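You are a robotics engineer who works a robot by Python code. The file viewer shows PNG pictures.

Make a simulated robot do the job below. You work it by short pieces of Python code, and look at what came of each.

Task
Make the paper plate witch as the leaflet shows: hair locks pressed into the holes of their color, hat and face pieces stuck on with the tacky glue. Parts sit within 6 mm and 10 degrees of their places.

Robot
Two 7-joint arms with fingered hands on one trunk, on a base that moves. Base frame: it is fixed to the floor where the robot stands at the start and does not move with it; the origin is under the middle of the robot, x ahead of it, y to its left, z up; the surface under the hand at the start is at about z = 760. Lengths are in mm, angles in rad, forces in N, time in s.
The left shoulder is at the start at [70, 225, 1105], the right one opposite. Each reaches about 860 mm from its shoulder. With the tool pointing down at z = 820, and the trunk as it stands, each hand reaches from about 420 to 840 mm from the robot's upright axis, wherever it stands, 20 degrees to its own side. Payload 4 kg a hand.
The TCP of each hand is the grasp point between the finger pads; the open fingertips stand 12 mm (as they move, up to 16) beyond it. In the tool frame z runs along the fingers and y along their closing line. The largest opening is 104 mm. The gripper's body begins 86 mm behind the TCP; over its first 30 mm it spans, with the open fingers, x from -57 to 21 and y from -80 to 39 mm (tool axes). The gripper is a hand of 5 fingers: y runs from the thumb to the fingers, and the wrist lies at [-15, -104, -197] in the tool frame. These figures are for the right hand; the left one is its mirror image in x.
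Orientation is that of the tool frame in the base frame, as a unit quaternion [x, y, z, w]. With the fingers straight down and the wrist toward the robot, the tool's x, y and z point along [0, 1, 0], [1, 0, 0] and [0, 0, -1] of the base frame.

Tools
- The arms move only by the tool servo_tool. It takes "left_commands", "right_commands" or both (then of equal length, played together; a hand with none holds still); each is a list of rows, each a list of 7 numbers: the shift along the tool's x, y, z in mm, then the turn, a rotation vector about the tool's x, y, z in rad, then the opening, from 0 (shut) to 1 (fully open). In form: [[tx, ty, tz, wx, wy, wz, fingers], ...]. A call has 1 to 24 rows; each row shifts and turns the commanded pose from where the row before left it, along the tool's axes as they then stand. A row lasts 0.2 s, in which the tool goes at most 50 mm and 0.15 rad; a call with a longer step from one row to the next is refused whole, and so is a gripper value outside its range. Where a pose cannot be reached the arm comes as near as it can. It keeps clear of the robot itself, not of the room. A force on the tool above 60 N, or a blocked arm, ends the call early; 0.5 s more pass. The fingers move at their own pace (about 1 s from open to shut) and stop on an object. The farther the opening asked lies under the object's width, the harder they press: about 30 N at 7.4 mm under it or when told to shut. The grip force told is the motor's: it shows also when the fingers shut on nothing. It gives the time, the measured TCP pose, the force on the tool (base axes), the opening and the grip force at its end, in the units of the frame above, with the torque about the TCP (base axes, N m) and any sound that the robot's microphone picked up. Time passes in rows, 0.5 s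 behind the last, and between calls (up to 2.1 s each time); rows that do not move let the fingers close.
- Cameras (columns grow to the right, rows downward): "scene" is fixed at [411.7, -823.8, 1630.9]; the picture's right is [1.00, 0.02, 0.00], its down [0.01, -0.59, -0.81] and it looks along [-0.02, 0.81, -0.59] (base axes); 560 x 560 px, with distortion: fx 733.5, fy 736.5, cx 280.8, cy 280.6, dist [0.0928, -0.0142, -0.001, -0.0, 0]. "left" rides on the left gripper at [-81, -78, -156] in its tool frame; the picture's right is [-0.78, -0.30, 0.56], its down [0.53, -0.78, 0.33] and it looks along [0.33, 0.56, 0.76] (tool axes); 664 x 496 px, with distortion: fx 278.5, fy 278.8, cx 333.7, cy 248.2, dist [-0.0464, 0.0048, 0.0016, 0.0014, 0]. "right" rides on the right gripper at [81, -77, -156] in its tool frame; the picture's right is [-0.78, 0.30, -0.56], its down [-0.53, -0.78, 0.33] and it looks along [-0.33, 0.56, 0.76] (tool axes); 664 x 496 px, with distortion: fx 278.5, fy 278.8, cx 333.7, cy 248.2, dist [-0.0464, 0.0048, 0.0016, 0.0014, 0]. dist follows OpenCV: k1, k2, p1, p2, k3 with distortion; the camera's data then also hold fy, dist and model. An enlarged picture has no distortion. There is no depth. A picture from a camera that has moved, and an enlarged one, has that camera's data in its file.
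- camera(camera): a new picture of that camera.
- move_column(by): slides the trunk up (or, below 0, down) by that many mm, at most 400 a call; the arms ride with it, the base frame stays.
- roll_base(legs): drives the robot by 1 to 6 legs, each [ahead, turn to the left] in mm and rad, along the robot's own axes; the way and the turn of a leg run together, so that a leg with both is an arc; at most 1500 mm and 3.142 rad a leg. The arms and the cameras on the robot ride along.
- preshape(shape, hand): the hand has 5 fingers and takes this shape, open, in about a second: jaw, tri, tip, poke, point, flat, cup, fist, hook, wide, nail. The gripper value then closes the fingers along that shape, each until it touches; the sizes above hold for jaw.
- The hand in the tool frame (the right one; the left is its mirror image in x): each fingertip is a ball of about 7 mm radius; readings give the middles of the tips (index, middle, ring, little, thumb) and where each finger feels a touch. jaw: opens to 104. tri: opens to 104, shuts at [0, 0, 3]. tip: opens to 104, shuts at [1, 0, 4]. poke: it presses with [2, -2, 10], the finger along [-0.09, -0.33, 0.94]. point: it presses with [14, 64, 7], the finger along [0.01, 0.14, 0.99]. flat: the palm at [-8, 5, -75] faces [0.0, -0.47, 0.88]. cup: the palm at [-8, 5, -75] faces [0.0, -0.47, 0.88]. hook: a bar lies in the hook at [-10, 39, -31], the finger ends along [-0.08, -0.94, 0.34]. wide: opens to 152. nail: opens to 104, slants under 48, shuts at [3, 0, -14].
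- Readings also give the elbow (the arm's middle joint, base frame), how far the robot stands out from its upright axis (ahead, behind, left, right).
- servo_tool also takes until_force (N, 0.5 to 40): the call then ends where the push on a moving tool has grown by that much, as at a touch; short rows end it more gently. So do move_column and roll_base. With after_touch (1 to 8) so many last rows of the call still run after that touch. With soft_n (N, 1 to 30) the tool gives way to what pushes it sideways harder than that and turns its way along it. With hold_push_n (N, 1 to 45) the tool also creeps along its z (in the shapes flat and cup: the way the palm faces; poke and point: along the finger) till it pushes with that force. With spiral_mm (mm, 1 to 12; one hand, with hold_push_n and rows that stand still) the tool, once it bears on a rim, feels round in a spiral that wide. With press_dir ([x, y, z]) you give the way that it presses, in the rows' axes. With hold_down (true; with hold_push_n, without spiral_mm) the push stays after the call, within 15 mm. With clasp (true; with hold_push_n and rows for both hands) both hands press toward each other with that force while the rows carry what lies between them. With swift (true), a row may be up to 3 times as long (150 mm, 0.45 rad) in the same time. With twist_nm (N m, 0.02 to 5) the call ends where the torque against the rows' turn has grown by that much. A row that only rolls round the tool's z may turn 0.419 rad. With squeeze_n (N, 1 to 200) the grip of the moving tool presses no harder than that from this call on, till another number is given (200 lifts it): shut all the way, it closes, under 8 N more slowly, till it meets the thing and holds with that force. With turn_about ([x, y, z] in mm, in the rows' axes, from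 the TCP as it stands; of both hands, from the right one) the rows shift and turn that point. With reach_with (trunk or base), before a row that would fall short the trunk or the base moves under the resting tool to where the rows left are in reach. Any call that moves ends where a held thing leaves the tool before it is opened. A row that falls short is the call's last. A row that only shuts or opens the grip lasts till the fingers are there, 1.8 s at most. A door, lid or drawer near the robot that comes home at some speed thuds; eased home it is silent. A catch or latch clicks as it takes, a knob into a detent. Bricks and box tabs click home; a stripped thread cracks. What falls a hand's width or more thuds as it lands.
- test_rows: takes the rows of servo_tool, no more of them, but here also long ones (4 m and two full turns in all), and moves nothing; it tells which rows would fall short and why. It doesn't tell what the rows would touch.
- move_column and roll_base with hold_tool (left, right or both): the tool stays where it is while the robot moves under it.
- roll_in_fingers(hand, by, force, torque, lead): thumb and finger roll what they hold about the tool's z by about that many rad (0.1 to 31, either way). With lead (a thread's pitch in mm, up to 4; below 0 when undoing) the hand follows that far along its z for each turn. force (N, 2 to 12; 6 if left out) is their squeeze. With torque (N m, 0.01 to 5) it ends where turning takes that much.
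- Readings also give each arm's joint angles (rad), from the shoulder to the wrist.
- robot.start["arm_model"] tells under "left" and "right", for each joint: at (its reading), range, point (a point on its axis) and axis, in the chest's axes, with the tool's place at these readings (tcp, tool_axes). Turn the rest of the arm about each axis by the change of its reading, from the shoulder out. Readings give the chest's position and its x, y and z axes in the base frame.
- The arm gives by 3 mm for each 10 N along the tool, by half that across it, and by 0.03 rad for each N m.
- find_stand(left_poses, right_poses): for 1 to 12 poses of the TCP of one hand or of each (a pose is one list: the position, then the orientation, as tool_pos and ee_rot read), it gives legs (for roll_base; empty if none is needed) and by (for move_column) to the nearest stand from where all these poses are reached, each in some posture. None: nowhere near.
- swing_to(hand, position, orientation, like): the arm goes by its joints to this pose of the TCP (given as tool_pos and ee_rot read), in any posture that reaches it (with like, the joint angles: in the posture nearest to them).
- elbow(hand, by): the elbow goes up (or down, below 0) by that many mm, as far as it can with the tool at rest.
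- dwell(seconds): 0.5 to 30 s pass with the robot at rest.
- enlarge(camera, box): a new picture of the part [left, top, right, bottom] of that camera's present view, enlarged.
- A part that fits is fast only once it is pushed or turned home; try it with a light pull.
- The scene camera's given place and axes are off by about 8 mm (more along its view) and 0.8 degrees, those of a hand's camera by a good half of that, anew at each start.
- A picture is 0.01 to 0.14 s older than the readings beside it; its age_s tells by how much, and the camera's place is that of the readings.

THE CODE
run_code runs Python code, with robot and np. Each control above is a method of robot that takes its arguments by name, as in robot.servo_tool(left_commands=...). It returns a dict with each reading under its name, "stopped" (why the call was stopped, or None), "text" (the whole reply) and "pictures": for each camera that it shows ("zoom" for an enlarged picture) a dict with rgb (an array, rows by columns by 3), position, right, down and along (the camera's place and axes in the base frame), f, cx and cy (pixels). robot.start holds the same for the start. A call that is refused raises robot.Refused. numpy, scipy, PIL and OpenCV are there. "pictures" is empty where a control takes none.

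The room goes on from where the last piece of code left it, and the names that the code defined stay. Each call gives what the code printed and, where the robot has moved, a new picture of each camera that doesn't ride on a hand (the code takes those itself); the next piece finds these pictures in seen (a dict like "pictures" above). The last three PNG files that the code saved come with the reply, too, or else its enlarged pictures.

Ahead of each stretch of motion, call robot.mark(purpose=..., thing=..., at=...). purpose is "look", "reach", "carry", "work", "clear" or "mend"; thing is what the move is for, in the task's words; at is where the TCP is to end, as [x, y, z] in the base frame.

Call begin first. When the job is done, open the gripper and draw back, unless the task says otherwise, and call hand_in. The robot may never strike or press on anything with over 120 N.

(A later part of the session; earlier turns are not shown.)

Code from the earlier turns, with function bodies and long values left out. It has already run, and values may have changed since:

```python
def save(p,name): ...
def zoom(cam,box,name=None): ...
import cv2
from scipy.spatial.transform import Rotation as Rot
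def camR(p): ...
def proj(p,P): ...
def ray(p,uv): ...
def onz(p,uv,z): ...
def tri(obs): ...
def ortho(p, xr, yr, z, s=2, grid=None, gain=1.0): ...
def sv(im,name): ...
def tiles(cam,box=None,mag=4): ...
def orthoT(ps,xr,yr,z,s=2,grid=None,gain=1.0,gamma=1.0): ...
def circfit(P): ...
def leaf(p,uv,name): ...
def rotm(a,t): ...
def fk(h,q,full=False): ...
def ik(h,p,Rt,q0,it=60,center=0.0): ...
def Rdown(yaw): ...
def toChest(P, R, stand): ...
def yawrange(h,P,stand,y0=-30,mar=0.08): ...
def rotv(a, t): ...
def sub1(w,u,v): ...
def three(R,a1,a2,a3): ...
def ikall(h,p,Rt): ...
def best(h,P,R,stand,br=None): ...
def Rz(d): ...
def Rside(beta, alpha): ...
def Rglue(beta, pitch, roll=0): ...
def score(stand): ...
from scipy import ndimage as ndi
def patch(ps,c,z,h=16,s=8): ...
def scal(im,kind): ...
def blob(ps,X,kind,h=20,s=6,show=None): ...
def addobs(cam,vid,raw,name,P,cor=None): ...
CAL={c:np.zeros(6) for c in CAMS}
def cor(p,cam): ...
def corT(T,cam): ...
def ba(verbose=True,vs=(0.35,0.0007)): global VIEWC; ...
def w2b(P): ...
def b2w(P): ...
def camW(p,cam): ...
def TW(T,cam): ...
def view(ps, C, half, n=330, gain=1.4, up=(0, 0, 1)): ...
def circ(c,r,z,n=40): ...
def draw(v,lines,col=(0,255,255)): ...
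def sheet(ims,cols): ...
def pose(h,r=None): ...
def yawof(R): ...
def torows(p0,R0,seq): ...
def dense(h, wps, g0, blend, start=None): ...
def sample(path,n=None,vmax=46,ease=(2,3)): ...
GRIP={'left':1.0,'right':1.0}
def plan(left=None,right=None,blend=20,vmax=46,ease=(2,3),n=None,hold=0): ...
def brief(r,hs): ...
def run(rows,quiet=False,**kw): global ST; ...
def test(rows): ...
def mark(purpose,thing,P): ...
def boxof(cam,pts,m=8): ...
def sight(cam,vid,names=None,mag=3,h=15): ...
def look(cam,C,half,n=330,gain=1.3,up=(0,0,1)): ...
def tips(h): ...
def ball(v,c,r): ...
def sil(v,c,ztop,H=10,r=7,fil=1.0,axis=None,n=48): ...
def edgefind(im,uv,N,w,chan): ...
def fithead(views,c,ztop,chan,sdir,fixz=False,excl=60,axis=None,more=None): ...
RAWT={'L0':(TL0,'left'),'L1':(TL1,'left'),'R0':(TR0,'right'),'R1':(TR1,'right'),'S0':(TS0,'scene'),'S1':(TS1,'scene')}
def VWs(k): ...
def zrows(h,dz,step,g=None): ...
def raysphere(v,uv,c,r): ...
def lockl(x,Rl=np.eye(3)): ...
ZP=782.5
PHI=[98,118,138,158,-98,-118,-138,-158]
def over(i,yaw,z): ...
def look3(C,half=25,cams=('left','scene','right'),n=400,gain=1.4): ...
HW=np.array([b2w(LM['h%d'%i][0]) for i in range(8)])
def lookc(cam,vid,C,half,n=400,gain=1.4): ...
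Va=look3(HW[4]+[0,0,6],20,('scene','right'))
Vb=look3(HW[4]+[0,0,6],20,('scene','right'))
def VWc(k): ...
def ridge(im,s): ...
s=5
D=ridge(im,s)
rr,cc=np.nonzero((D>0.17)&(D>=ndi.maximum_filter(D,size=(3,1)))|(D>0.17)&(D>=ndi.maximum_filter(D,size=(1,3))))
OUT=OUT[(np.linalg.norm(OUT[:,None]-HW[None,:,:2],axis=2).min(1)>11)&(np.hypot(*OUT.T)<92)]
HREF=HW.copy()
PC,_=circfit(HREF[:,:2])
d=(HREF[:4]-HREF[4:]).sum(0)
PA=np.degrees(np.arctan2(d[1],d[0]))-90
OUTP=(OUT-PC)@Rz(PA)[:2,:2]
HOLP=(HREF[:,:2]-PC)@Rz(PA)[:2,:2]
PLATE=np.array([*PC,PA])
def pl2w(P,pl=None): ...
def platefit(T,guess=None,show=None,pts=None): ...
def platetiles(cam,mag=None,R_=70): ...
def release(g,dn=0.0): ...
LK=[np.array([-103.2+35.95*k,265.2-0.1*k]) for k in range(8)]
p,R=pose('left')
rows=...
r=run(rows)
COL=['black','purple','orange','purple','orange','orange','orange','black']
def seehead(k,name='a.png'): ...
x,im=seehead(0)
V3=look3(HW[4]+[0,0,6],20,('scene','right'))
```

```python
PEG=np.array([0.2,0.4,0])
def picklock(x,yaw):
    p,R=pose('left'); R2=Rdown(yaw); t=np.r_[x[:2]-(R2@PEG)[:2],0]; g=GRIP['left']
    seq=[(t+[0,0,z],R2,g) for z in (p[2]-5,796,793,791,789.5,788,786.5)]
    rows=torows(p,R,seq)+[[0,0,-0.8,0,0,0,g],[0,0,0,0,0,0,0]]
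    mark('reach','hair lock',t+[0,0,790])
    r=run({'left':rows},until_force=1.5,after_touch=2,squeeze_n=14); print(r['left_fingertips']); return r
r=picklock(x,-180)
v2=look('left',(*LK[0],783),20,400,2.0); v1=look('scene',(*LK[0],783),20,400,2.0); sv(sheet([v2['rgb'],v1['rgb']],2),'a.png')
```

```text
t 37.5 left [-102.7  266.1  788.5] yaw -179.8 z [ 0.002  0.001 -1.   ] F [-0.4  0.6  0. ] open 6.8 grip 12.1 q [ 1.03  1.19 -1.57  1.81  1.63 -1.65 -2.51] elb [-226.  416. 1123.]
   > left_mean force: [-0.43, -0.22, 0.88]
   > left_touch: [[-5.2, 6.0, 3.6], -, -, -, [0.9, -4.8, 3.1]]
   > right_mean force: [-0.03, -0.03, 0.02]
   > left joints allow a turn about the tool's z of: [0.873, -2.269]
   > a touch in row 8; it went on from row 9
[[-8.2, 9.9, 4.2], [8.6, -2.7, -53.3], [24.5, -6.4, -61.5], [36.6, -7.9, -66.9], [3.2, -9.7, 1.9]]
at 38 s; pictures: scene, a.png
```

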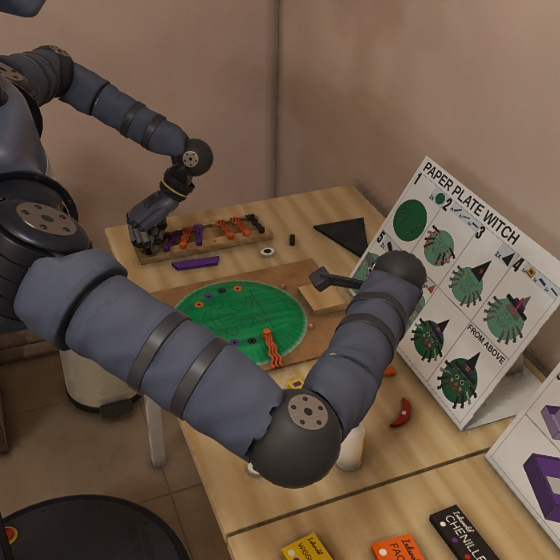

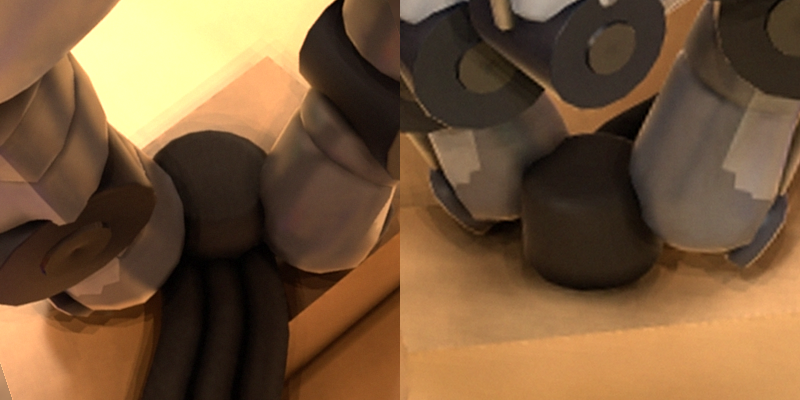

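```python
v=look('left',(*LK[0],781),22,400,1.0); x,e,b=fithead([v],LK[0],786.5,'black',90,True); p,R=pose('left'); print(x,e,R.T@(x-p))
mark('mend','hair lock',p+[0,0,1])
r=run({'left':[[0,0,-1.0,0,0,0,0.18],[0,0,0,0,0,0,0.18]]}); print(r['left_fingertips'])
x,im=seehead(0); p,R=pose('left'); print(R.T@(x-p))
sv(im,'a.png')
```

```text
[-103.71547689  266.30343418  786.50000198] 0.052553041279010365 [-0.16458966  0.99881182  1.99851464]
t 39.1 left [-103.7  267.   789.7] yaw -179.8 z [ 0.002  0.001 -1.   ] F [1.  0.1 0.2] open 17.8 grip 0.2 q [ 1.03  1.19 -1.57  1.82  1.63 -1.65 -2.51] elb [-226.  418. 1128.]
   > left joints allow a turn about the tool's z of: [0.873, -2.269]
[[-0.9, 16.2, 3.8], [9.4, -3.3, -47.4], [24.1, -7.3, -55.8], [36.4, -8.0, -62.7], [-0.2, -16.9, 3.2]]
head 0 [-103.8  265.   786.5] 0.04 -0.32
[1.93687982 0.16170269 3.19760764]
at 39 s; pictures: scene, a.png
```

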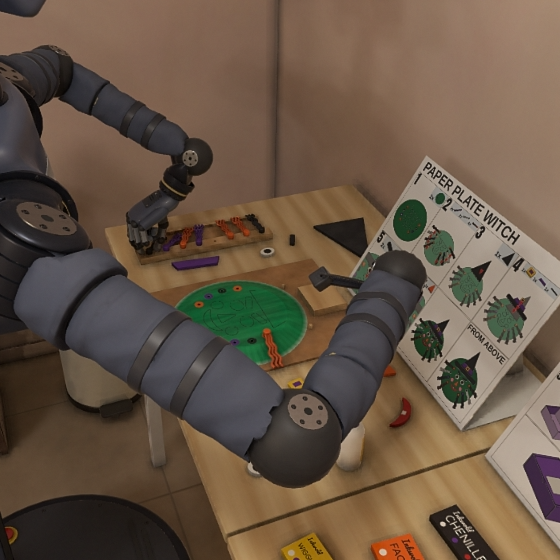

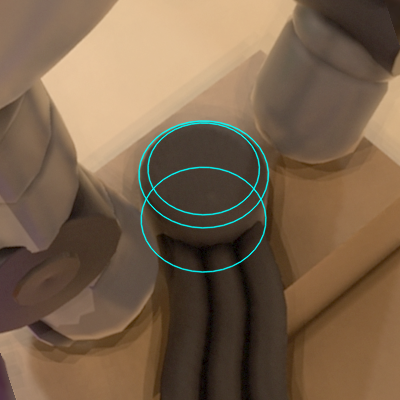

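```python
T=TW(tiles('left',[300,200,664,496],2),'left')
sv(orthoT(T,(-140,-10),(240,370),778,6,10,1.5,0.8),'a.png')
v=look('scene',(-80,300,780),60,600); sv(v['rgb'],'b.png')
save(robot.camera(camera='left')['pictures']['left'],'c.png')
```

```text
at 39 s; pictures: a.png, b.png, c.png
```

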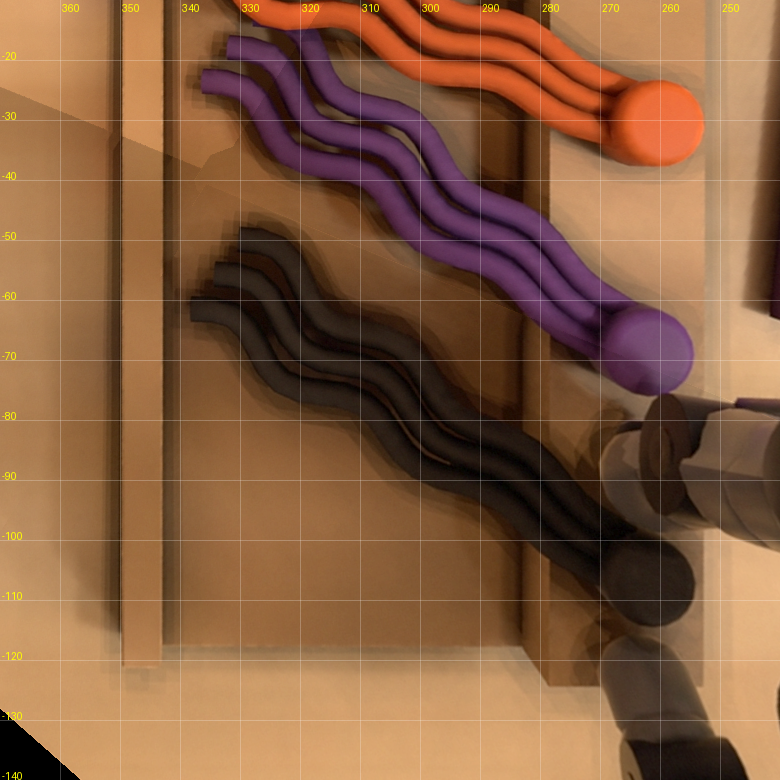

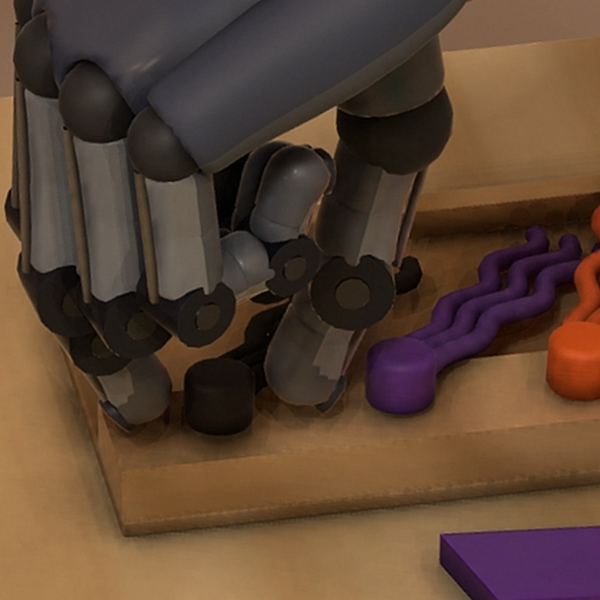

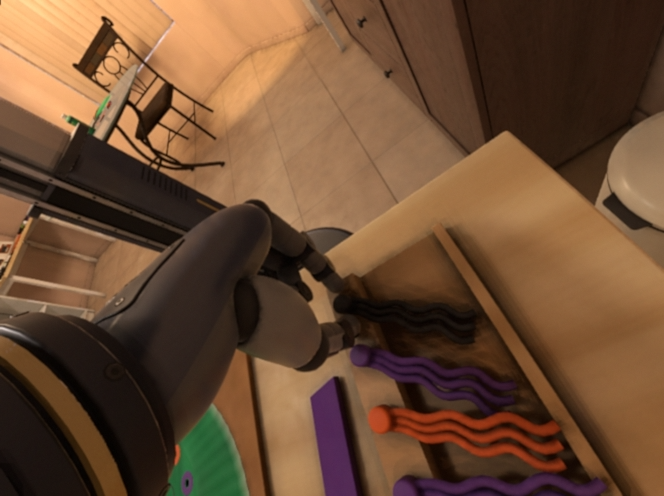

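```python
p,R=pose('left'); R2=Rdown(-200); t=np.r_[x[:2]-(R2@np.array([0.0,0.2,0]))[:2],p[2]]
seq=[(p+(t-p)*a,Rdown(yawof(R)+a*(-200-yawof(R))),0.18) for a in (0.3,0.7,1.0)]
r=run({'left':torows(p,R,seq)+[[0,0,0,0,0,0,0]]},squeeze_n=6); print(r['left_fingertips'])
def lockdir(c,ztop,guess,col,name=None):
    # heading of the strands, seen from the left hand camera
    pts=[np.r_[c[:2]+d*np.array([np.cos(np.radians(guess+a)),np.sin(np.radians(guess+a))]),ztop-10] for d,a in [(10,180),(95,22),(95,-22),(95,0)]]
    p,b=boxof('left',pts,3); T=TW(tiles('left',b,2),'left')+[p]
    s=4; im=orthoT(T,(c[0]-100,c[0]+100),(c[1]-100,c[1]+100),ztop-12.4,s,None,1.5,0.8)
    M=cv2.getRotationMatrix2D((100*s,100*s),-guess,1); im=cv2.warpAffine(im,M,(200*s,200*s))[:130*s,60*s:140*s].copy()
    for a in range(-10,11,5):
        e=(int(40*s-95*s*np.sin(np.radians(a))),int(100*s-95*s*np.cos(np.radians(a)))); e0=(int(40*s-80*s*np.sin(np.radians(a))),int(100*s-80*s*np.cos(np.radians(a))))
        cv2.line(im,e0,e,(0,255,255),1,cv2.LINE_AA); cv2.putText(im,str(a),(e[0]-8,e[1]-4),0,0.35,(0,255,255))
    return im
sv(lockdir(x,786.5,55,'black'),'a.png')
```

```text
t 41.0 left [-102.3  264.2  791.1] yaw 159.8 z [ 0.003 -0.001 -1.   ] F [-0.4 -0.8 -0.4] open 8.6 grip 6.6 q [ 1.04  1.15 -1.6   1.9   1.46 -1.74 -2.69] elb [-217.  411. 1119.]
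   > left_touch: [[-1.2, 5.8, 4.8], -, -, -, [-0.3, -7.8, 4.0]]
   > left joints allow a turn about the tool's z of: [0.524, -2.618]
[[-1.6, 10.4, 3.9], [9.0, -3.0, -48.6], [24.6, -7.5, -57.8], [35.9, -7.9, -64.2], [0.4, -13.0, 2.3]]
at 41 s; pictures: scene, a.png
```

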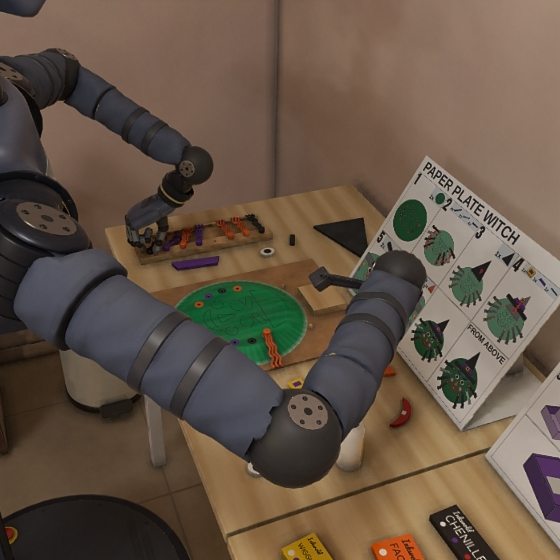

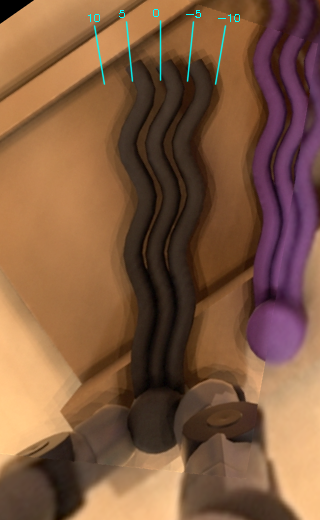

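```python
PLATE=np.array([-0.15,-0.87,0.8])
def carrylock(i,rel,zh=812.5):
    p,R=pose('left'); y0=yawof(R); y0=y0-360 if y0>100 else y0
    yaw=(PHI[i]+PLATE[2]-rel+180)%360-180; R2=Rdown(yaw); h=pl2w(HOLP[i]); tg=np.r_[h-(R2@PEG)[:2],zh]
    mark('carry','hair lock',tg)
    pre=[(p+[0,0,6],R,0),(p+[0,0,17],R,0)]; turn=yaw-y0
    a=p+[0,0,45]; b=tg+[0,0,28]
    path=dense('left',[(a,R,0),(b,R2,0,turn),(tg,R2,0)],0,18,start=(pre[-1][0],R))
    rows={'left':torows(p,R,pre+sample(path,vmax=48,ease=(1.5,2.5)))}; print(len(rows['left']),'rows, yaw',yaw)
    return rows
def seehole(i,col):
    pl,vis=platefit(platetiles('left')); h=pl2w(HOLP[i],pl); p,R=pose('left'); x=p+R@(PEG+[0,0,HZ])
    pls,vs=platefit(platetiles('scene'))
    print('plate(left)',pl.round(2),vis,'plate(scene)',pls.round(2),vs,'hole',h.round(1),'head guess',x.round(1))
    V=look3(x-[0,0,9],20,n=400,gain=1.8 if col=='black' else 1.4)
    sv(sheet([draw(v,lockl(x)+[circ(hh,8.7,ZP),circ(hh,2.7,ZP)]) for v,hh in zip(V,[h]+[pl2w(HOLP[i],pls)]*2)],3),'a.png')
    sv(lockdir(x,x[2],PHI[i]+pl[2],col),'b.png')
    return h,x,pl,pls
HZ=3.5
rows=carrylock(5,254.5); test(rows)
r=run(rows); print(r['left_fingertips'])
h,x,pl,pls=seehole(5,'black')
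```

```text
27 rows, yaw -11.699999999999989
test: every row is in reach
left fingertips at the last pose, as now bent (base frame): [[378.0, 186.0, 807.0], [363.0, 193.0, 860.0], [356.0, 208.0, 868.0], [353.0, 219.0, 875.0], [355.0, 182.0, 808.0]]
t 47.2 left [ -4.2 -80.7 810.5] yaw -11.5 z [ 0.002 -0.004 -1.   ] F [-0.4 -0.2  0.3] open 6.3 grip 3.0 q [ 0.7   0.51 -1.35  2.13  0.19 -1.52  1.23] elb [-148.  260.  968.]
   > left_touch: [[-1.9, 5.0, 6.4], -, -, -, [-0.5, -8.9, 5.9]]
   > left joints allow a turn about the tool's z of: [4.363, -0.698]
[[-0.9, 10.5, 4.9], [8.7, -3.2, -54.0], [25.3, -5.5, -62.4], [36.7, -7.0, -68.3], [0.3, -12.6, 3.0]]
plate(left) [-1.46 -3.62  0.93] 0.54 plate(scene) [-0.16 -0.89  0.79] 0.52 hole [ -4.3 -84.5] head guess [ -3.8 -80.6 807. ]
at 47 s; pictures: scene, a.png, b.png
```

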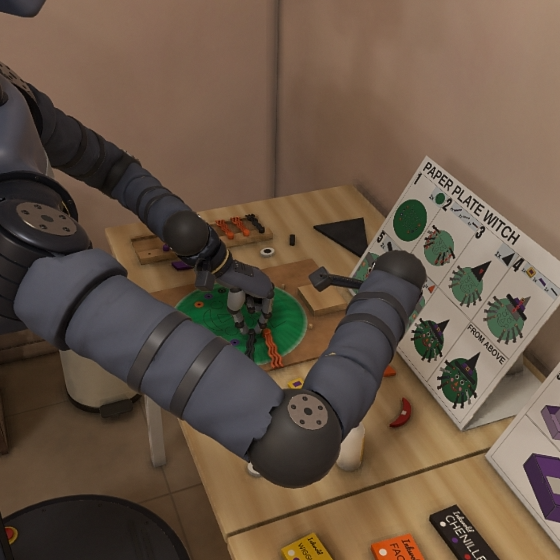

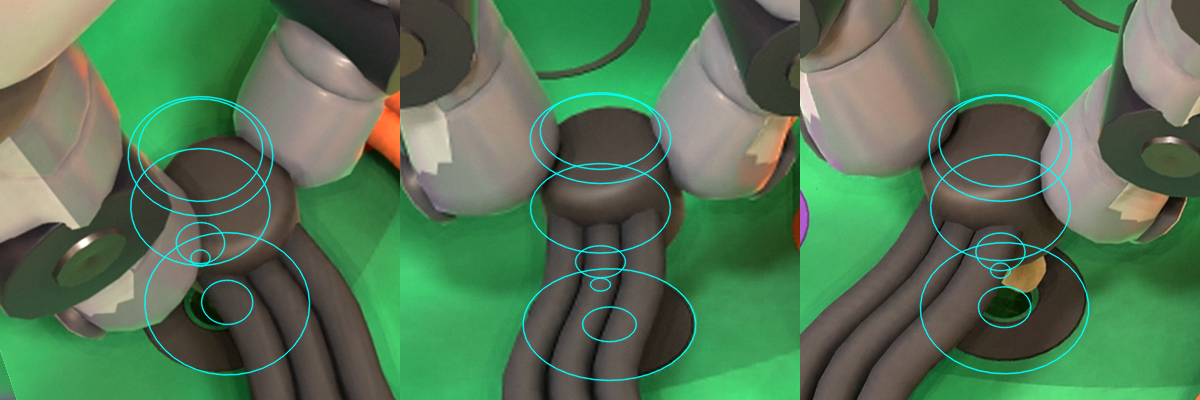

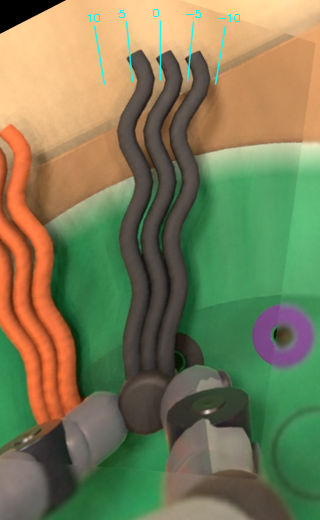

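```python
def camfit(cam,T,pl,dof6=True):
    # refine this view's camera against the plate's printed lines (plate pose pl known); returns corrector
    s=4; im=orthoT(T,(-105,105),(-105,105),ZP,s); D=np.clip(ridge(im,s),0,0.3); o=np.array(T[0]['position']); Q=pl2w(OUTP,pl)
    from scipy.optimize import minimize
    x=np.zeros(4)
    def warp(x):  # shift, turn, height error -> where the lines show in this ortho
        P=(Q@Rz(x[2])[:2,:2].T)+x[:2]; return o[:2]+(P-o[:2])*(o[2]-ZP)/(o[2]-ZP-x[3])
    for sg in (1.8,0.7,0.3):
        Ds=cv2.GaussianBlur(D,(0,0),sg*s)
        f=lambda x:-ndi.map_coordinates(Ds,[(105-warp(x)[:,0])*s,(105-warp(x)[:,1])*s],order=1).mean()
        r=minimize(f,x,method='Nelder-Mead',options=dict(initial_simplex=x+np.r_[np.zeros((1,4)),np.eye(4)*sg],xatol=0.02,fatol=1e-7)); x=r.x
    W=warp(x); vis=(ndi.map_coordinates(D,[(105-W[:,0])*s,(105-W[:,1])*s],order=1)>0.1).mean()
    def fix(p):
        q=dict(p); Ri=Rz(-x[2]); q['position']=Ri@(np.array(p['position'])-[x[0],x[1],x[3]])
        for k in ('right','down','along'): q[k]=Ri@np.array(p[k])
        return q
    print(cam,'plate seen at offset',x.round(2),'vis %.2f'%vis); return fix
FIX={c:camfit(c,platetiles(c),pls) for c in ('left','right','scene')}
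def lookf(cam,C,half,n=400,gain=1.4):
    v=look(cam,C,half,n); T=[FIX[cam](p) for p in v['T']]; return view(T,C,half,n,gain)
E=np.r_[x[:2]+83*np.array([np.cos(np.radians(-118)),np.sin(np.radians(-118))]),788]
Va=[lookf(c,x-[0,0,11],18,400,2.0) for c in ('left','scene','right')]; Vb=[lookf(c,E,20,400,1.6) for c in ('left','scene','right')]
sv(sheet([draw(v,[circ(pl2w(HOLP[5],pls),r,ZP) for r in (2.7,8.5)]) for v in Va]+[v['rgb'] for v in Vb],3),'a.png')
```

```text
left plate seen at offset [-0.72 -1.45 -0.05 -1.73] vis 0.57
right plate seen at offset [-0.07  0.76 -0.08  0.71] vis 0.35
scene plate seen at offset [-0.11 -0.36 -0.02  0.29] vis 0.53
at 47 s; pictures: a.png
```

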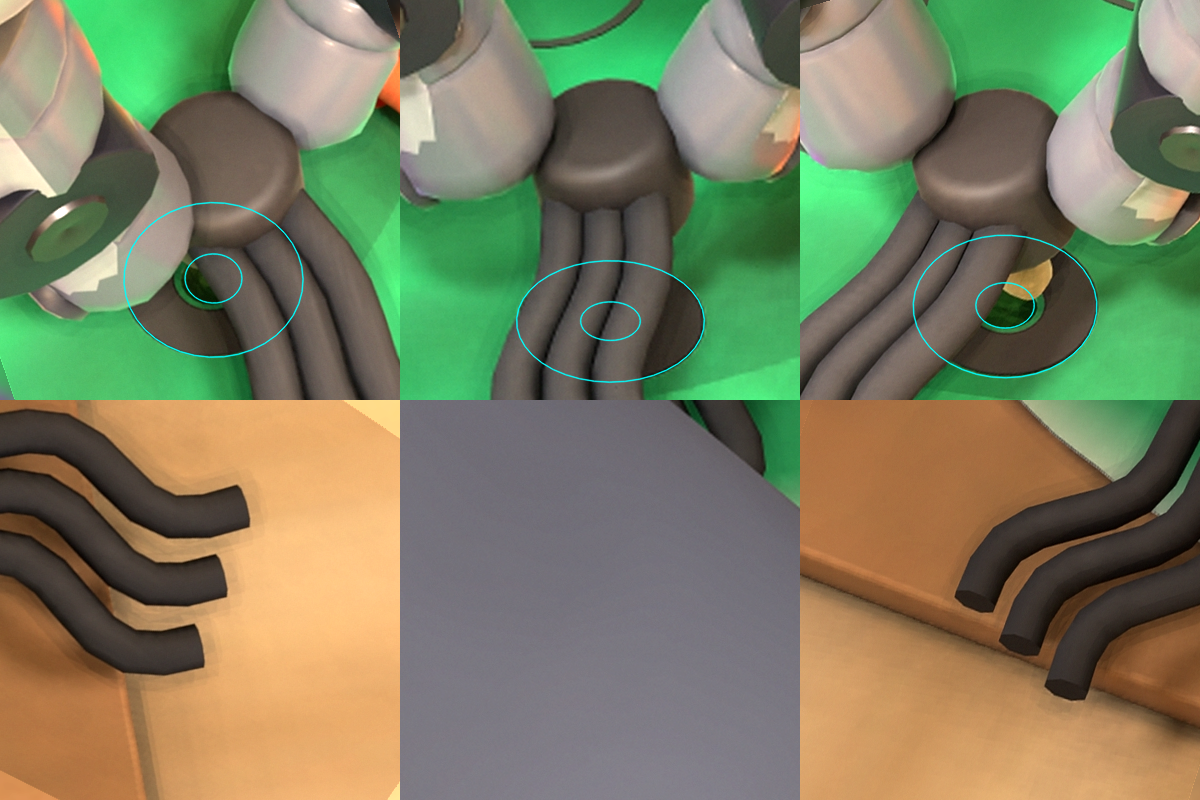

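```python
hd,e=tri([(Va[0],(225,157)),(Va[1],(205,132)),(Va[2],(185,148))]); print('head',hd.round(1),np.round(e,1))
En=[]
for a,b in [((245,107),(267,288)),((222,176),(220,243)),((199,246),(175,200))]:
    X,e=tri([(Vb[0],a),(Vb[2],b)]); En.append(X); print(X.round(1),np.round(e,1),(X-hd).round(1))
def kabsch(A,B):
    a,b=A.mean(0),B.mean(0); u,s,vt=np.linalg.svd((B-b).T@(A-a)); R=u@np.diag([1,1,np.linalg.det(u@vt)])@vt; return R,b-R@a
LM_=np.array([[0,0,0],[83.3,7.5,-12.4],[83.3,0,-12.4],[83.3,-7.5,-12.4]])
Rl,t=kabsch(LM_,np.vstack([hd]+En)); print('euler',Rot.from_matrix(Rl).as_euler('ZYX',degrees=True).round(1),'peg tip',(t+Rl@[0,0,-20]).round(1),'hole',pl2w(HOLP[5],pls).round(1))
sv(sheet([draw(v,lockl(t,Rl)) for v in Va],3),'a.png')
```

```text
head [ -4.6 -83.9 806.7] [0.1 0.1 0.1]
[ -33.2 -160.1  786.7] [0.4 0.4] [-28.6 -76.2 -20.1]
[ -39.7 -156.5  785.5] [0.3 0.3] [-35.1 -72.6 -21.3]
[ -46.2 -153.   784.1] [0.3 0.3] [-41.6 -69.1 -22.7]
euler [-117.3    6.5   10.1] peg tip [-2.000e-01 -8.300e+01  7.873e+02] hole [ -3.2 -81.7]
at 47 s; pictures: a.png
```

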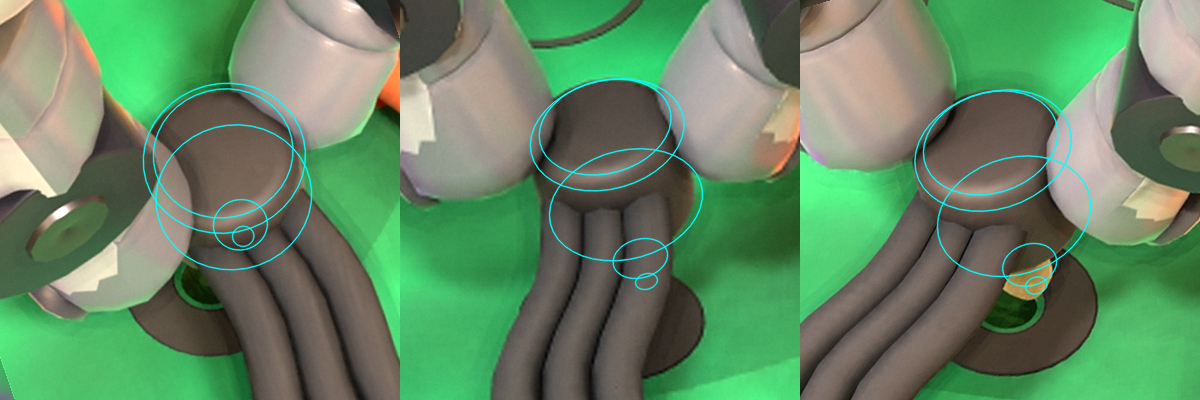

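```python
p,R=pose('left'); Rc=Rz(-117.2)@Rl.T; hole=pl2w(HOLP[5],pls); ht=np.r_[hole+[0.3,0],805.5]
p2=ht+Rc@(p-t); R2=Rc@R
r=run(plan(left=[(p2,R2,0)],vmax=30,ease=(1,1)))
FIX={c:camfit(c,platetiles(c),pls) for c in ('right','scene')}; FIX['left']=camfit('left',platetiles('left'),pls)
Va=[lookf(c,ht-[0,0,11],18,400,2.0) for c in ('left','scene','right')]
sv(sheet([draw(v,lockl(np.r_[hole,805.5])+[circ(hole,8.5,ZP)]) for v in Va],3),'a.png')
```

```text
t 48.2 left [ -1.8 -80.2 809.2] yaw -11.4 z [-0.204 -0.018 -0.979] F [0.3 0.2 0.4] open 6.3 grip 3.1 q [ 0.74  0.49 -1.25  2.04  0.48 -1.52  1.16] elb [-137.  255.  973.]
   > left_touch: [[-1.9, 4.9, 5.9], -, -, -, [-0.4, -8.2, 6.5]]
   > left joints allow a turn about the tool's z of: [4.014, -1.745]
right plate seen at offset [-0.32  0.71 -0.08  0.53] vis 0.29
scene plate seen at offset [-0.21 -0.68 -0.04  0.56] vis 0.58
left plate seen at offset [-1.26 -0.25 -0.01 -0.05] vis 0.51
at 48 s; pictures: scene, a.png
```

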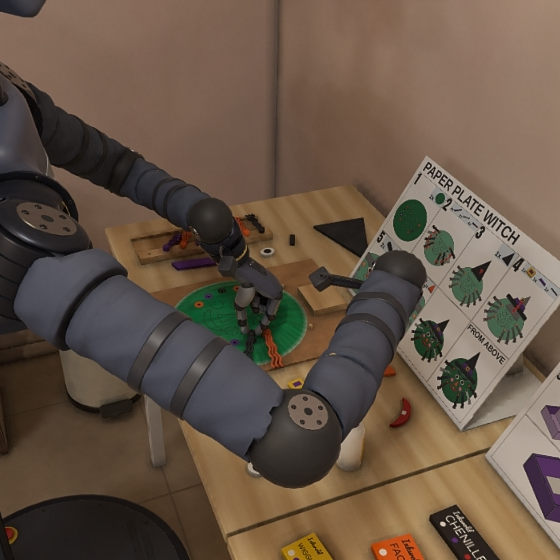

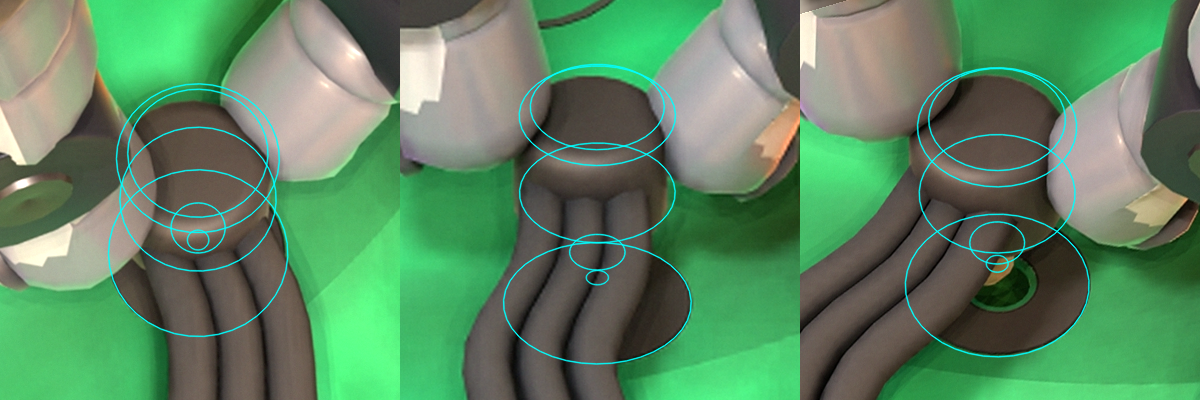

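```python
def insert(d,depth,force=7):
    p,R=pose('left'); mark('work','hair lock',p+[d[0],d[1],-depth]); p2=p+[d[0],d[1],-0.7]; n=int(np.ceil((depth-0.7)/2))
    seq=[(p2,R,0)]+[(p2-[0,0,(depth-0.7)*k/n],R,0) for k in range(1,n+1)]
    r=run({'left':torows(p,R,seq)},until_force=force); print(r['left_fingertips']); return r
def seat(i,gain=1.6):
    pls,vs=platefit(platetiles('scene')); print('plate',pls.round(2),vs); hole=pl2w(HOLP[i],pls)
    V=look3(np.r_[hole,ZP+6],20,gain=gain); sv(sheet([draw(v,lockl(np.r_[hole,ZP+10.3])[:3]+[circ(hole,8.5,ZP)]) for v in V],3),'a.png'); return pls
r=insert((0.7,0.3),15)
pls=seat(5,2.0)
```

```text
t 50.5 left [ 6.000e-01 -7.940e+01  7.968e+02] yaw -11.4 z [-0.199 -0.02  -0.98 ] F [0.2 1.1 3.9] open 7.0 grip 4.9 q [ 0.72  0.49 -1.26  2.01  0.45 -1.49  1.15] elb [-144.  256.  974.]
   > left_touch: [[-2.3, 6.5, 8.2], -, -, -, [0.5, -7.5, 6.4]]
   > left joints allow a turn about the tool's z of: [4.014, -0.698]
   > heard: snap
[[-1.1, 10.2, 4.1], [8.7, -3.2, -54.0], [25.3, -5.5, -62.4], [36.7, -7.0, -68.3], [-0.7, -13.5, 3.5]]
plate [-0.24 -1.3   0.74] 0.52
at 51 s; pictures: scene, a.png
```

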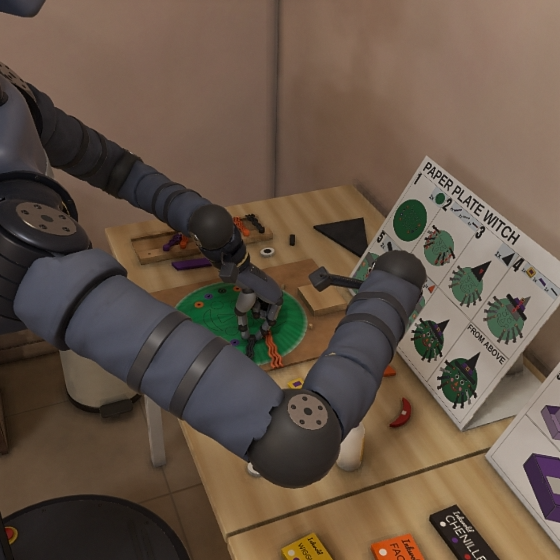

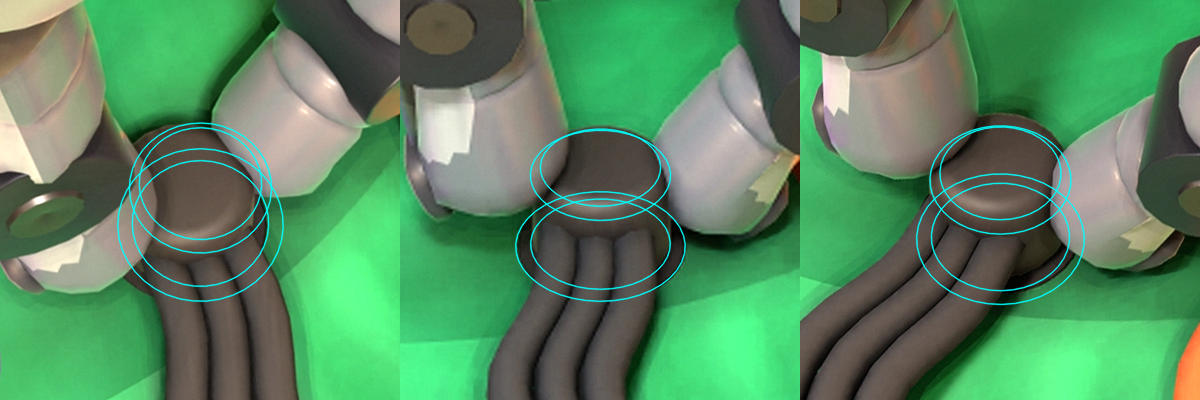

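```python
PLATE=pls
def tolock(k,yaw,g0=0.17,zh=808,gh=0.2):
    p,R=pose('left'); mark('clear','hair lock',p+[0,0,30])
    y0=yawof(R); y0=y0-360 if y0>100 else y0
    a=p+[0,0,14]; path=dense('left',[(p+[0,0,45],R,g0),((*LK[k],850),Rdown(yaw),gh,yaw-y0),((*LK[k],zh),Rdown(yaw),gh)],g0,18,start=(a,R))
    r=run({'left':[[0,0,0,0,0,0,g0]]+torows(p,R,[(a,R,g0)])},quiet=True) if False else None
    rows=[[0,0,0,0,0,0,g0]]+torows(p,R,[(a,R,g0)]+sample(path,vmax=48,ease=(1.5,2.5))); print(len(rows),'rows')
    if len(rows)>24:
        r=run({'left':rows[:len(rows)-24 if len(rows)<28 else len(rows)//2]},quiet=True); rows=rows[len(rows)-24 if len(rows)<28 else len(rows)//2:]
        if r['stopped']: return r
    mark('reach','hair lock',(*LK[k],zh))
    return run({'left':rows})
r=tolock(3,-180)
x,im=seehead(3); sv(im,'a.png')
T=TW(tiles('left',[300,120,664,496],2),'left'); sv(orthoT(T,(-90,90),(240,370),774,5,10,1.5,0.8),'b.png')
print(platefit(platetiles('scene')))
```

```text
25 rows
t 58.0 left [  2.1 264.5 805.7] yaw -179.9 z [-0.008 -0.003 -1.   ] F [ 0.1 -0.6  0.2] open 20.5 grip 0.0 q [ 1.11  0.95 -1.48  1.43  1.65 -1.83 -2.65] elb [-158.  375. 1102.]
   > left joints allow a turn about the tool's z of: [0.524, -2.443]
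head 3 [  4.4 265.3 786.5] 0.04 -0.24
(array([ 1.83910428, -1.49095827,  0.96459831]), np.float64(1.0))
at 58 s; pictures: scene, a.png, b.png
```

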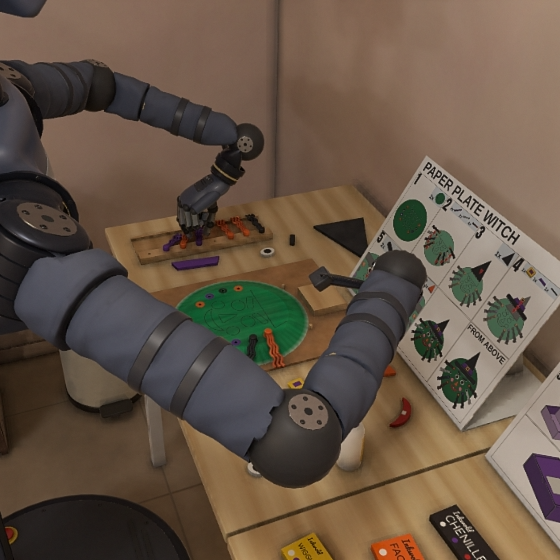

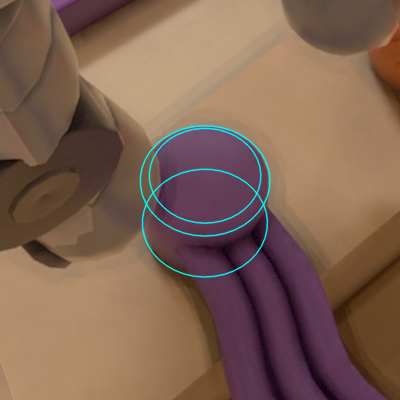

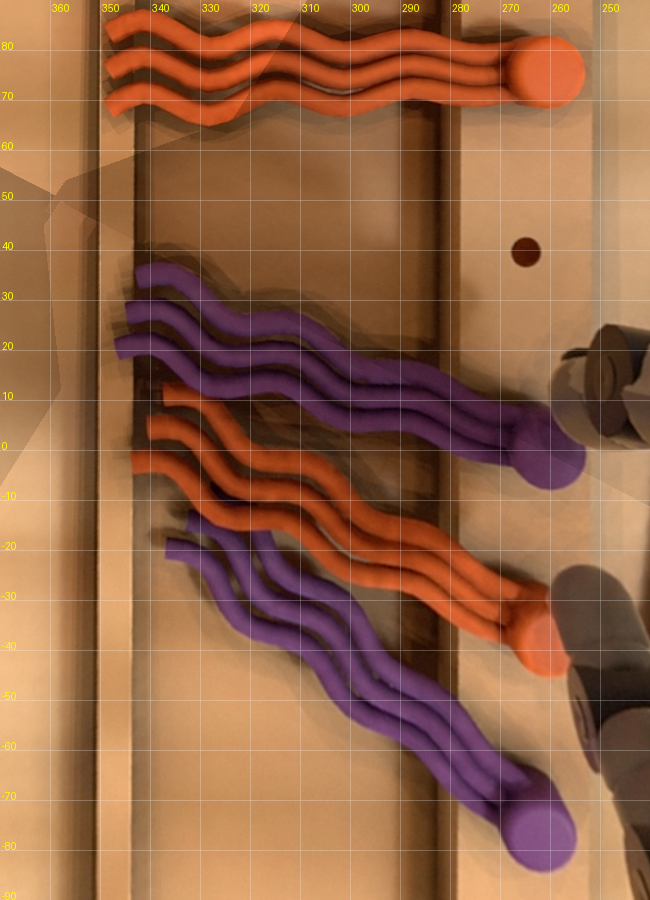

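```python
PLATE=np.array([1.84,-1.49,0.96])
def picklock(x,yaw,sq=7):
    p,R=pose('left'); R2=Rdown(yaw); t=np.r_[x[:2]-(R2@PEG)[:2],0]; g=GRIP['left']; y0=yawof(R); y0=y0-360 if y0-yaw>180 else y0
    n=max(1,int(np.ceil(abs(yaw-y0)/7))); seq=[(p+(t+[0,0,799.5]-p)*(k+1)/n,Rdown(y0+(yaw-y0)*(k+1)/n),g) for k in range(n)]
    seq+=[(t+[0,0,z],R2,g) for z in (795,792.5,791,789.5,788,786.5,785,783.5)]
    rows=torows(p,R,seq)+[[0,0,-0.2,0,0,0,g],[0,0,0,0,0,0,0]]
    mark('reach','hair lock',t+[0,0,790])
    r=run({'left':rows},until_force=1.5,after_touch=2,squeeze_n=sq); print(r['left_fingertips']); return r
r=picklock(x,-199)
sv(lockdir(x,786.5,73.5,'purple'),'a.png')
```

```text
t 62.0 left [  7.  265.8 788. ] yaw 161.0 z [-0.001  0.002 -1.   ] F [-0.9 -0.1  0.3] open 9.1 grip 7.5 q [ 1.11  0.91 -1.53  1.47  1.48 -1.84 -2.88] elb [-148.  364. 1098.]
   > left_touch: [[-1.0, 6.6, 4.6], -, -, -, [0.0, -6.6, 2.9]]
   > left joints allow a turn about the tool's z of: [0.175, -2.618]
   > a touch in row 10; it went on from row 12
[[-1.5, 10.6, 4.2], [9.2, -3.3, -51.3], [24.4, -7.3, -59.9], [36.4, -7.2, -66.0], [0.1, -11.8, 2.9]]
at 62 s; pictures: scene, a.png
```

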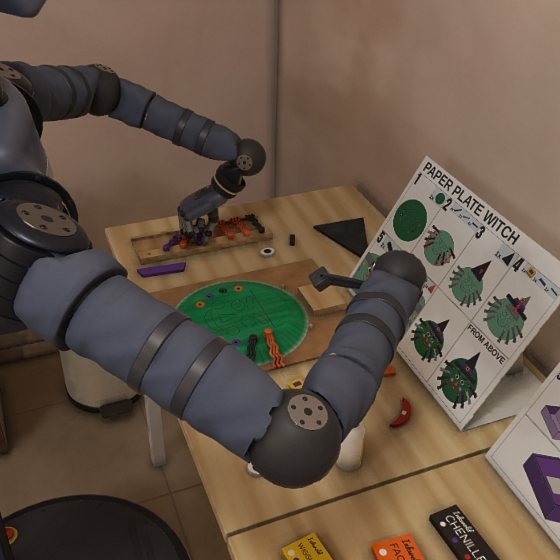

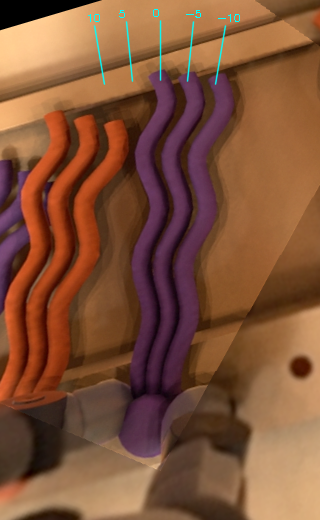

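```python
def seehole(i,col,hz=2.6):
    global FIX
    pls,vs=platefit(platetiles('scene')); print('plate(scene)',pls.round(2),vs); hole=pl2w(HOLP[i],pls)
    FIX={c:camfit(c,platetiles(c),pls) for c in ('left','right')}; FIX['scene']=lambda p:p
    p,R=pose('left'); x=np.r_[hole,p[2]-hz]; ph=np.radians(PHI[i]+pls[2]); g=2.0 if col=='black' else 1.5
    E=np.r_[x[:2]+83.3*np.array([np.cos(ph),np.sin(ph)]),x[2]-12.4]; Rl=Rz(PHI[i]+pls[2])
    Va=[lookf(c,x-[0,0,11],18,400,g) for c in ('left','scene','right')]; Vb=[lookf(c,E,20,400,g) for c in ('left','scene','right')]
    ends=[circ(e,0.8,e[2]) for e in (LM_[1:]@Rl.T+x)]
    sv(sheet([draw(v,lockl(x)+[circ(hole,8.5,ZP)]) for v in Va]+[draw(v,ends) for v in Vb],3),'a.png'); print('model head',x.round(1))
    return x,pls,Va,Vb
rows=carrylock(6,267.5); test(rows)
r=run(rows); print(r['left_fingertips'])
x,pls,Va,Vb=seehole(6,'purple')
```

```text
23 rows, yaw -44.539999999999964
test: every row is in reach
left fingertips at the last pose, as now bent (base frame): [[349.0, 174.0, 809.0], [340.0, 189.0, 864.0], [341.0, 204.0, 873.0], [346.0, 215.0, 879.0], [328.0, 184.0, 810.0]]
t 67.2 left [-33.  -75.4 813.5] yaw -44.4 z [ 0.004  0.001 -1.   ] F [-0.7 -0.6 -0.2] open 8.4 grip 6.9 q [ 0.81  0.7  -1.44  2.2   0.45 -1.11  0.77] elb [-152.  315. 1013.]
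   > left_touch: [[0.3, 6.1, 3.7], -, -, -, [1.1, -7.1, 3.0]]
   > left joints allow a turn about the tool's z of: [3.84, -1.047]
[[-1.5, 10.6, 4.2], [8.6, -0.9, -58.3], [24.7, -4.1, -66.3], [36.9, -4.7, -69.8], [0.1, -11.8, 2.9]]
plate(scene) [ 1.83 -1.53  0.95] 0.46
left plate seen at offset [-1.94 -0.68  0.09 -1.89] vis 0.70
right plate seen at offset [-0.53  0.65  0.03  0.71] vis 0.55
model head [-31.1 -75.5 810.9]
at 67 s; pictures: scene, a.png
```

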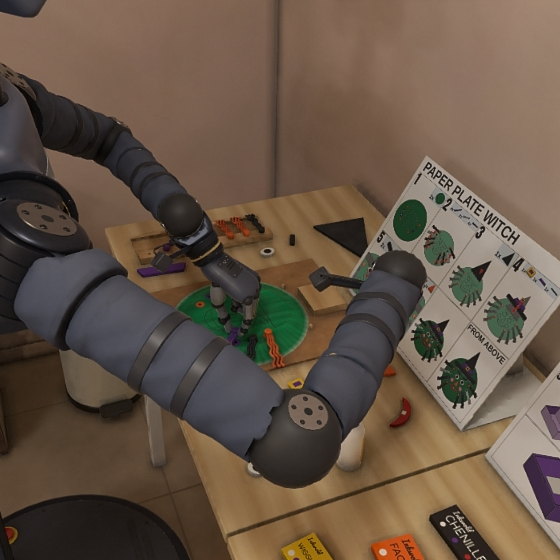

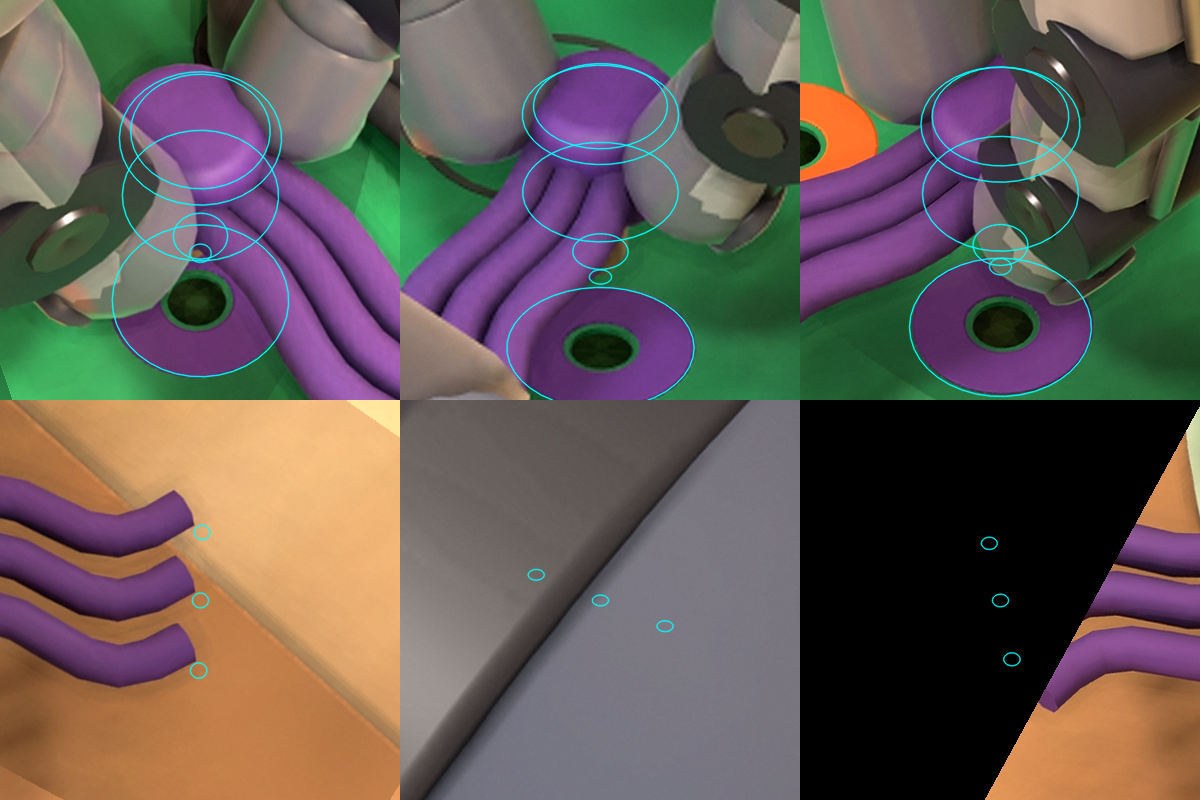

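```python
r=insert((0.0,0.0),22.3)
pls=seat(6,1.5)
```

```text
STOPPED stopped in row 12 (left hand): the force on the tool changed by as much as was asked; the commanded pose now lies on the row's line, as far along as the tool got
t 70.4 left [-32.2 -75.6 794.9] yaw -44.4 z [ 0.006  0.001 -1.   ] F [-0.  -0.3  0.6] open 8.3 grip 7.9 q [ 0.77  0.69 -1.45  2.15  0.41 -1.07  0.76] elb [-157.  312. 1006.]
   > left_touch: [[0.2, 6.7, 4.8], -, -, -, [1.1, -7.2, 2.8]]
   > left joints allow a turn about the tool's z of: [3.84, -1.222]
   > heard: snap
   > stopped in row 12 (left hand): the force on the tool changed by as much as was asked; the commanded pose now lies on the row's line, as far along as the tool got
[[-1.5, 10.6, 4.2], [8.6, -0.9, -58.3], [24.7, -4.1, -66.3], [36.9, -4.7, -69.8], [0.1, -11.8, 2.9]]
plate [ 1.81 -1.64  0.86] 0.38
at 70 s; pictures: scene, a.png
```

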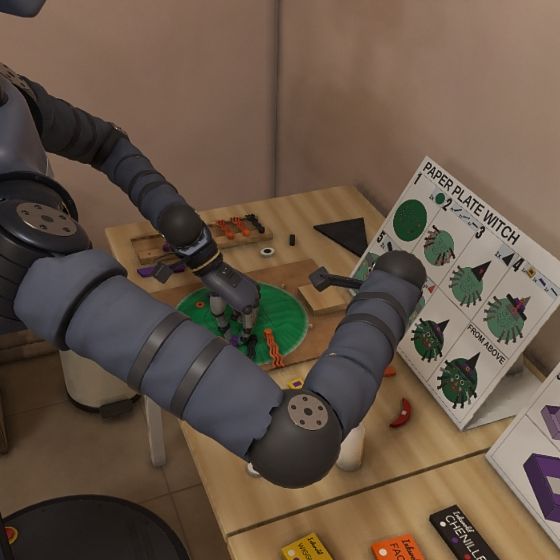

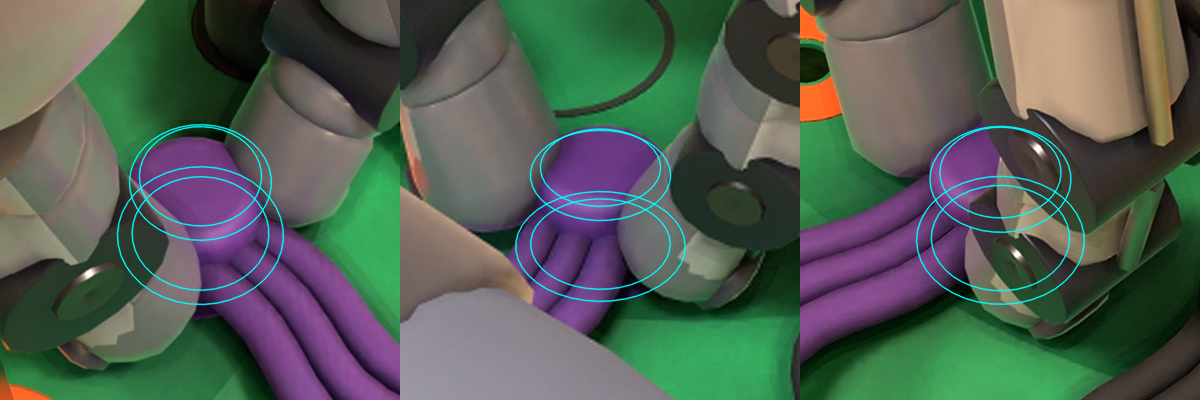

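```python
PLATE=pls
def tolock(k,yaw,g0=0.16,zh=808,gh=0.2):
    p,R=pose('left'); mark('clear','hair lock',p+[0,0,14])
    y0=yawof(R); y0=y0-360 if y0>100 else y0
    a=p+[0,0,14]; path=dense('left',[(p+[0,0,45],R,g0),((*LK[k],850),Rdown(yaw),gh,yaw-y0),((*LK[k],zh),Rdown(yaw),gh)],g0,18,start=(a,R))
    rows=[[0,0,0,0,0,0,g0]]+torows(p,R,[(a,R,g0)]+sample(path,vmax=48,ease=(1.5,2.5))); print(len(rows),'rows')
    r=run({'left':rows[:2]},quiet=True)
    if r['stopped']: return r
    mark('reach','hair lock',(*LK[k],zh))
    return run({'left':rows[2:]})
def seelock(k,guess):
    x,im=seehead(k); d=lockdir(x,786.5,guess,COL[k]); S=np.zeros((520,720,3),np.uint8); S[:400,:400]=im; S[:,400:]=d; sv(S,'a.png')
    pl=platefit(platetiles('scene')); print(pl); return x,pl[0]
r=tolock(2,-198)
x,PLATE=seelock(2,65)
```

```text
24 rows
t 76.8 left [-32.2 265.1 808. ] yaw 161.7 z [-0.003  0.001 -1.   ] F [-0.3  0.  -0.1] open 19.4 grip 0.0 q [ 1.18  1.02 -1.64  1.66  1.55 -1.8  -2.78] elb [-167.  389. 1123.]
   > left joints allow a turn about the tool's z of: [0.349, -2.618]
head 2 [-30.2 264.9 786.5] 0.09 -0.15
(array([ 1.83498889, -1.54846169,  0.87895336]), np.float64(1.0))
at 77 s; pictures: scene, a.png
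```

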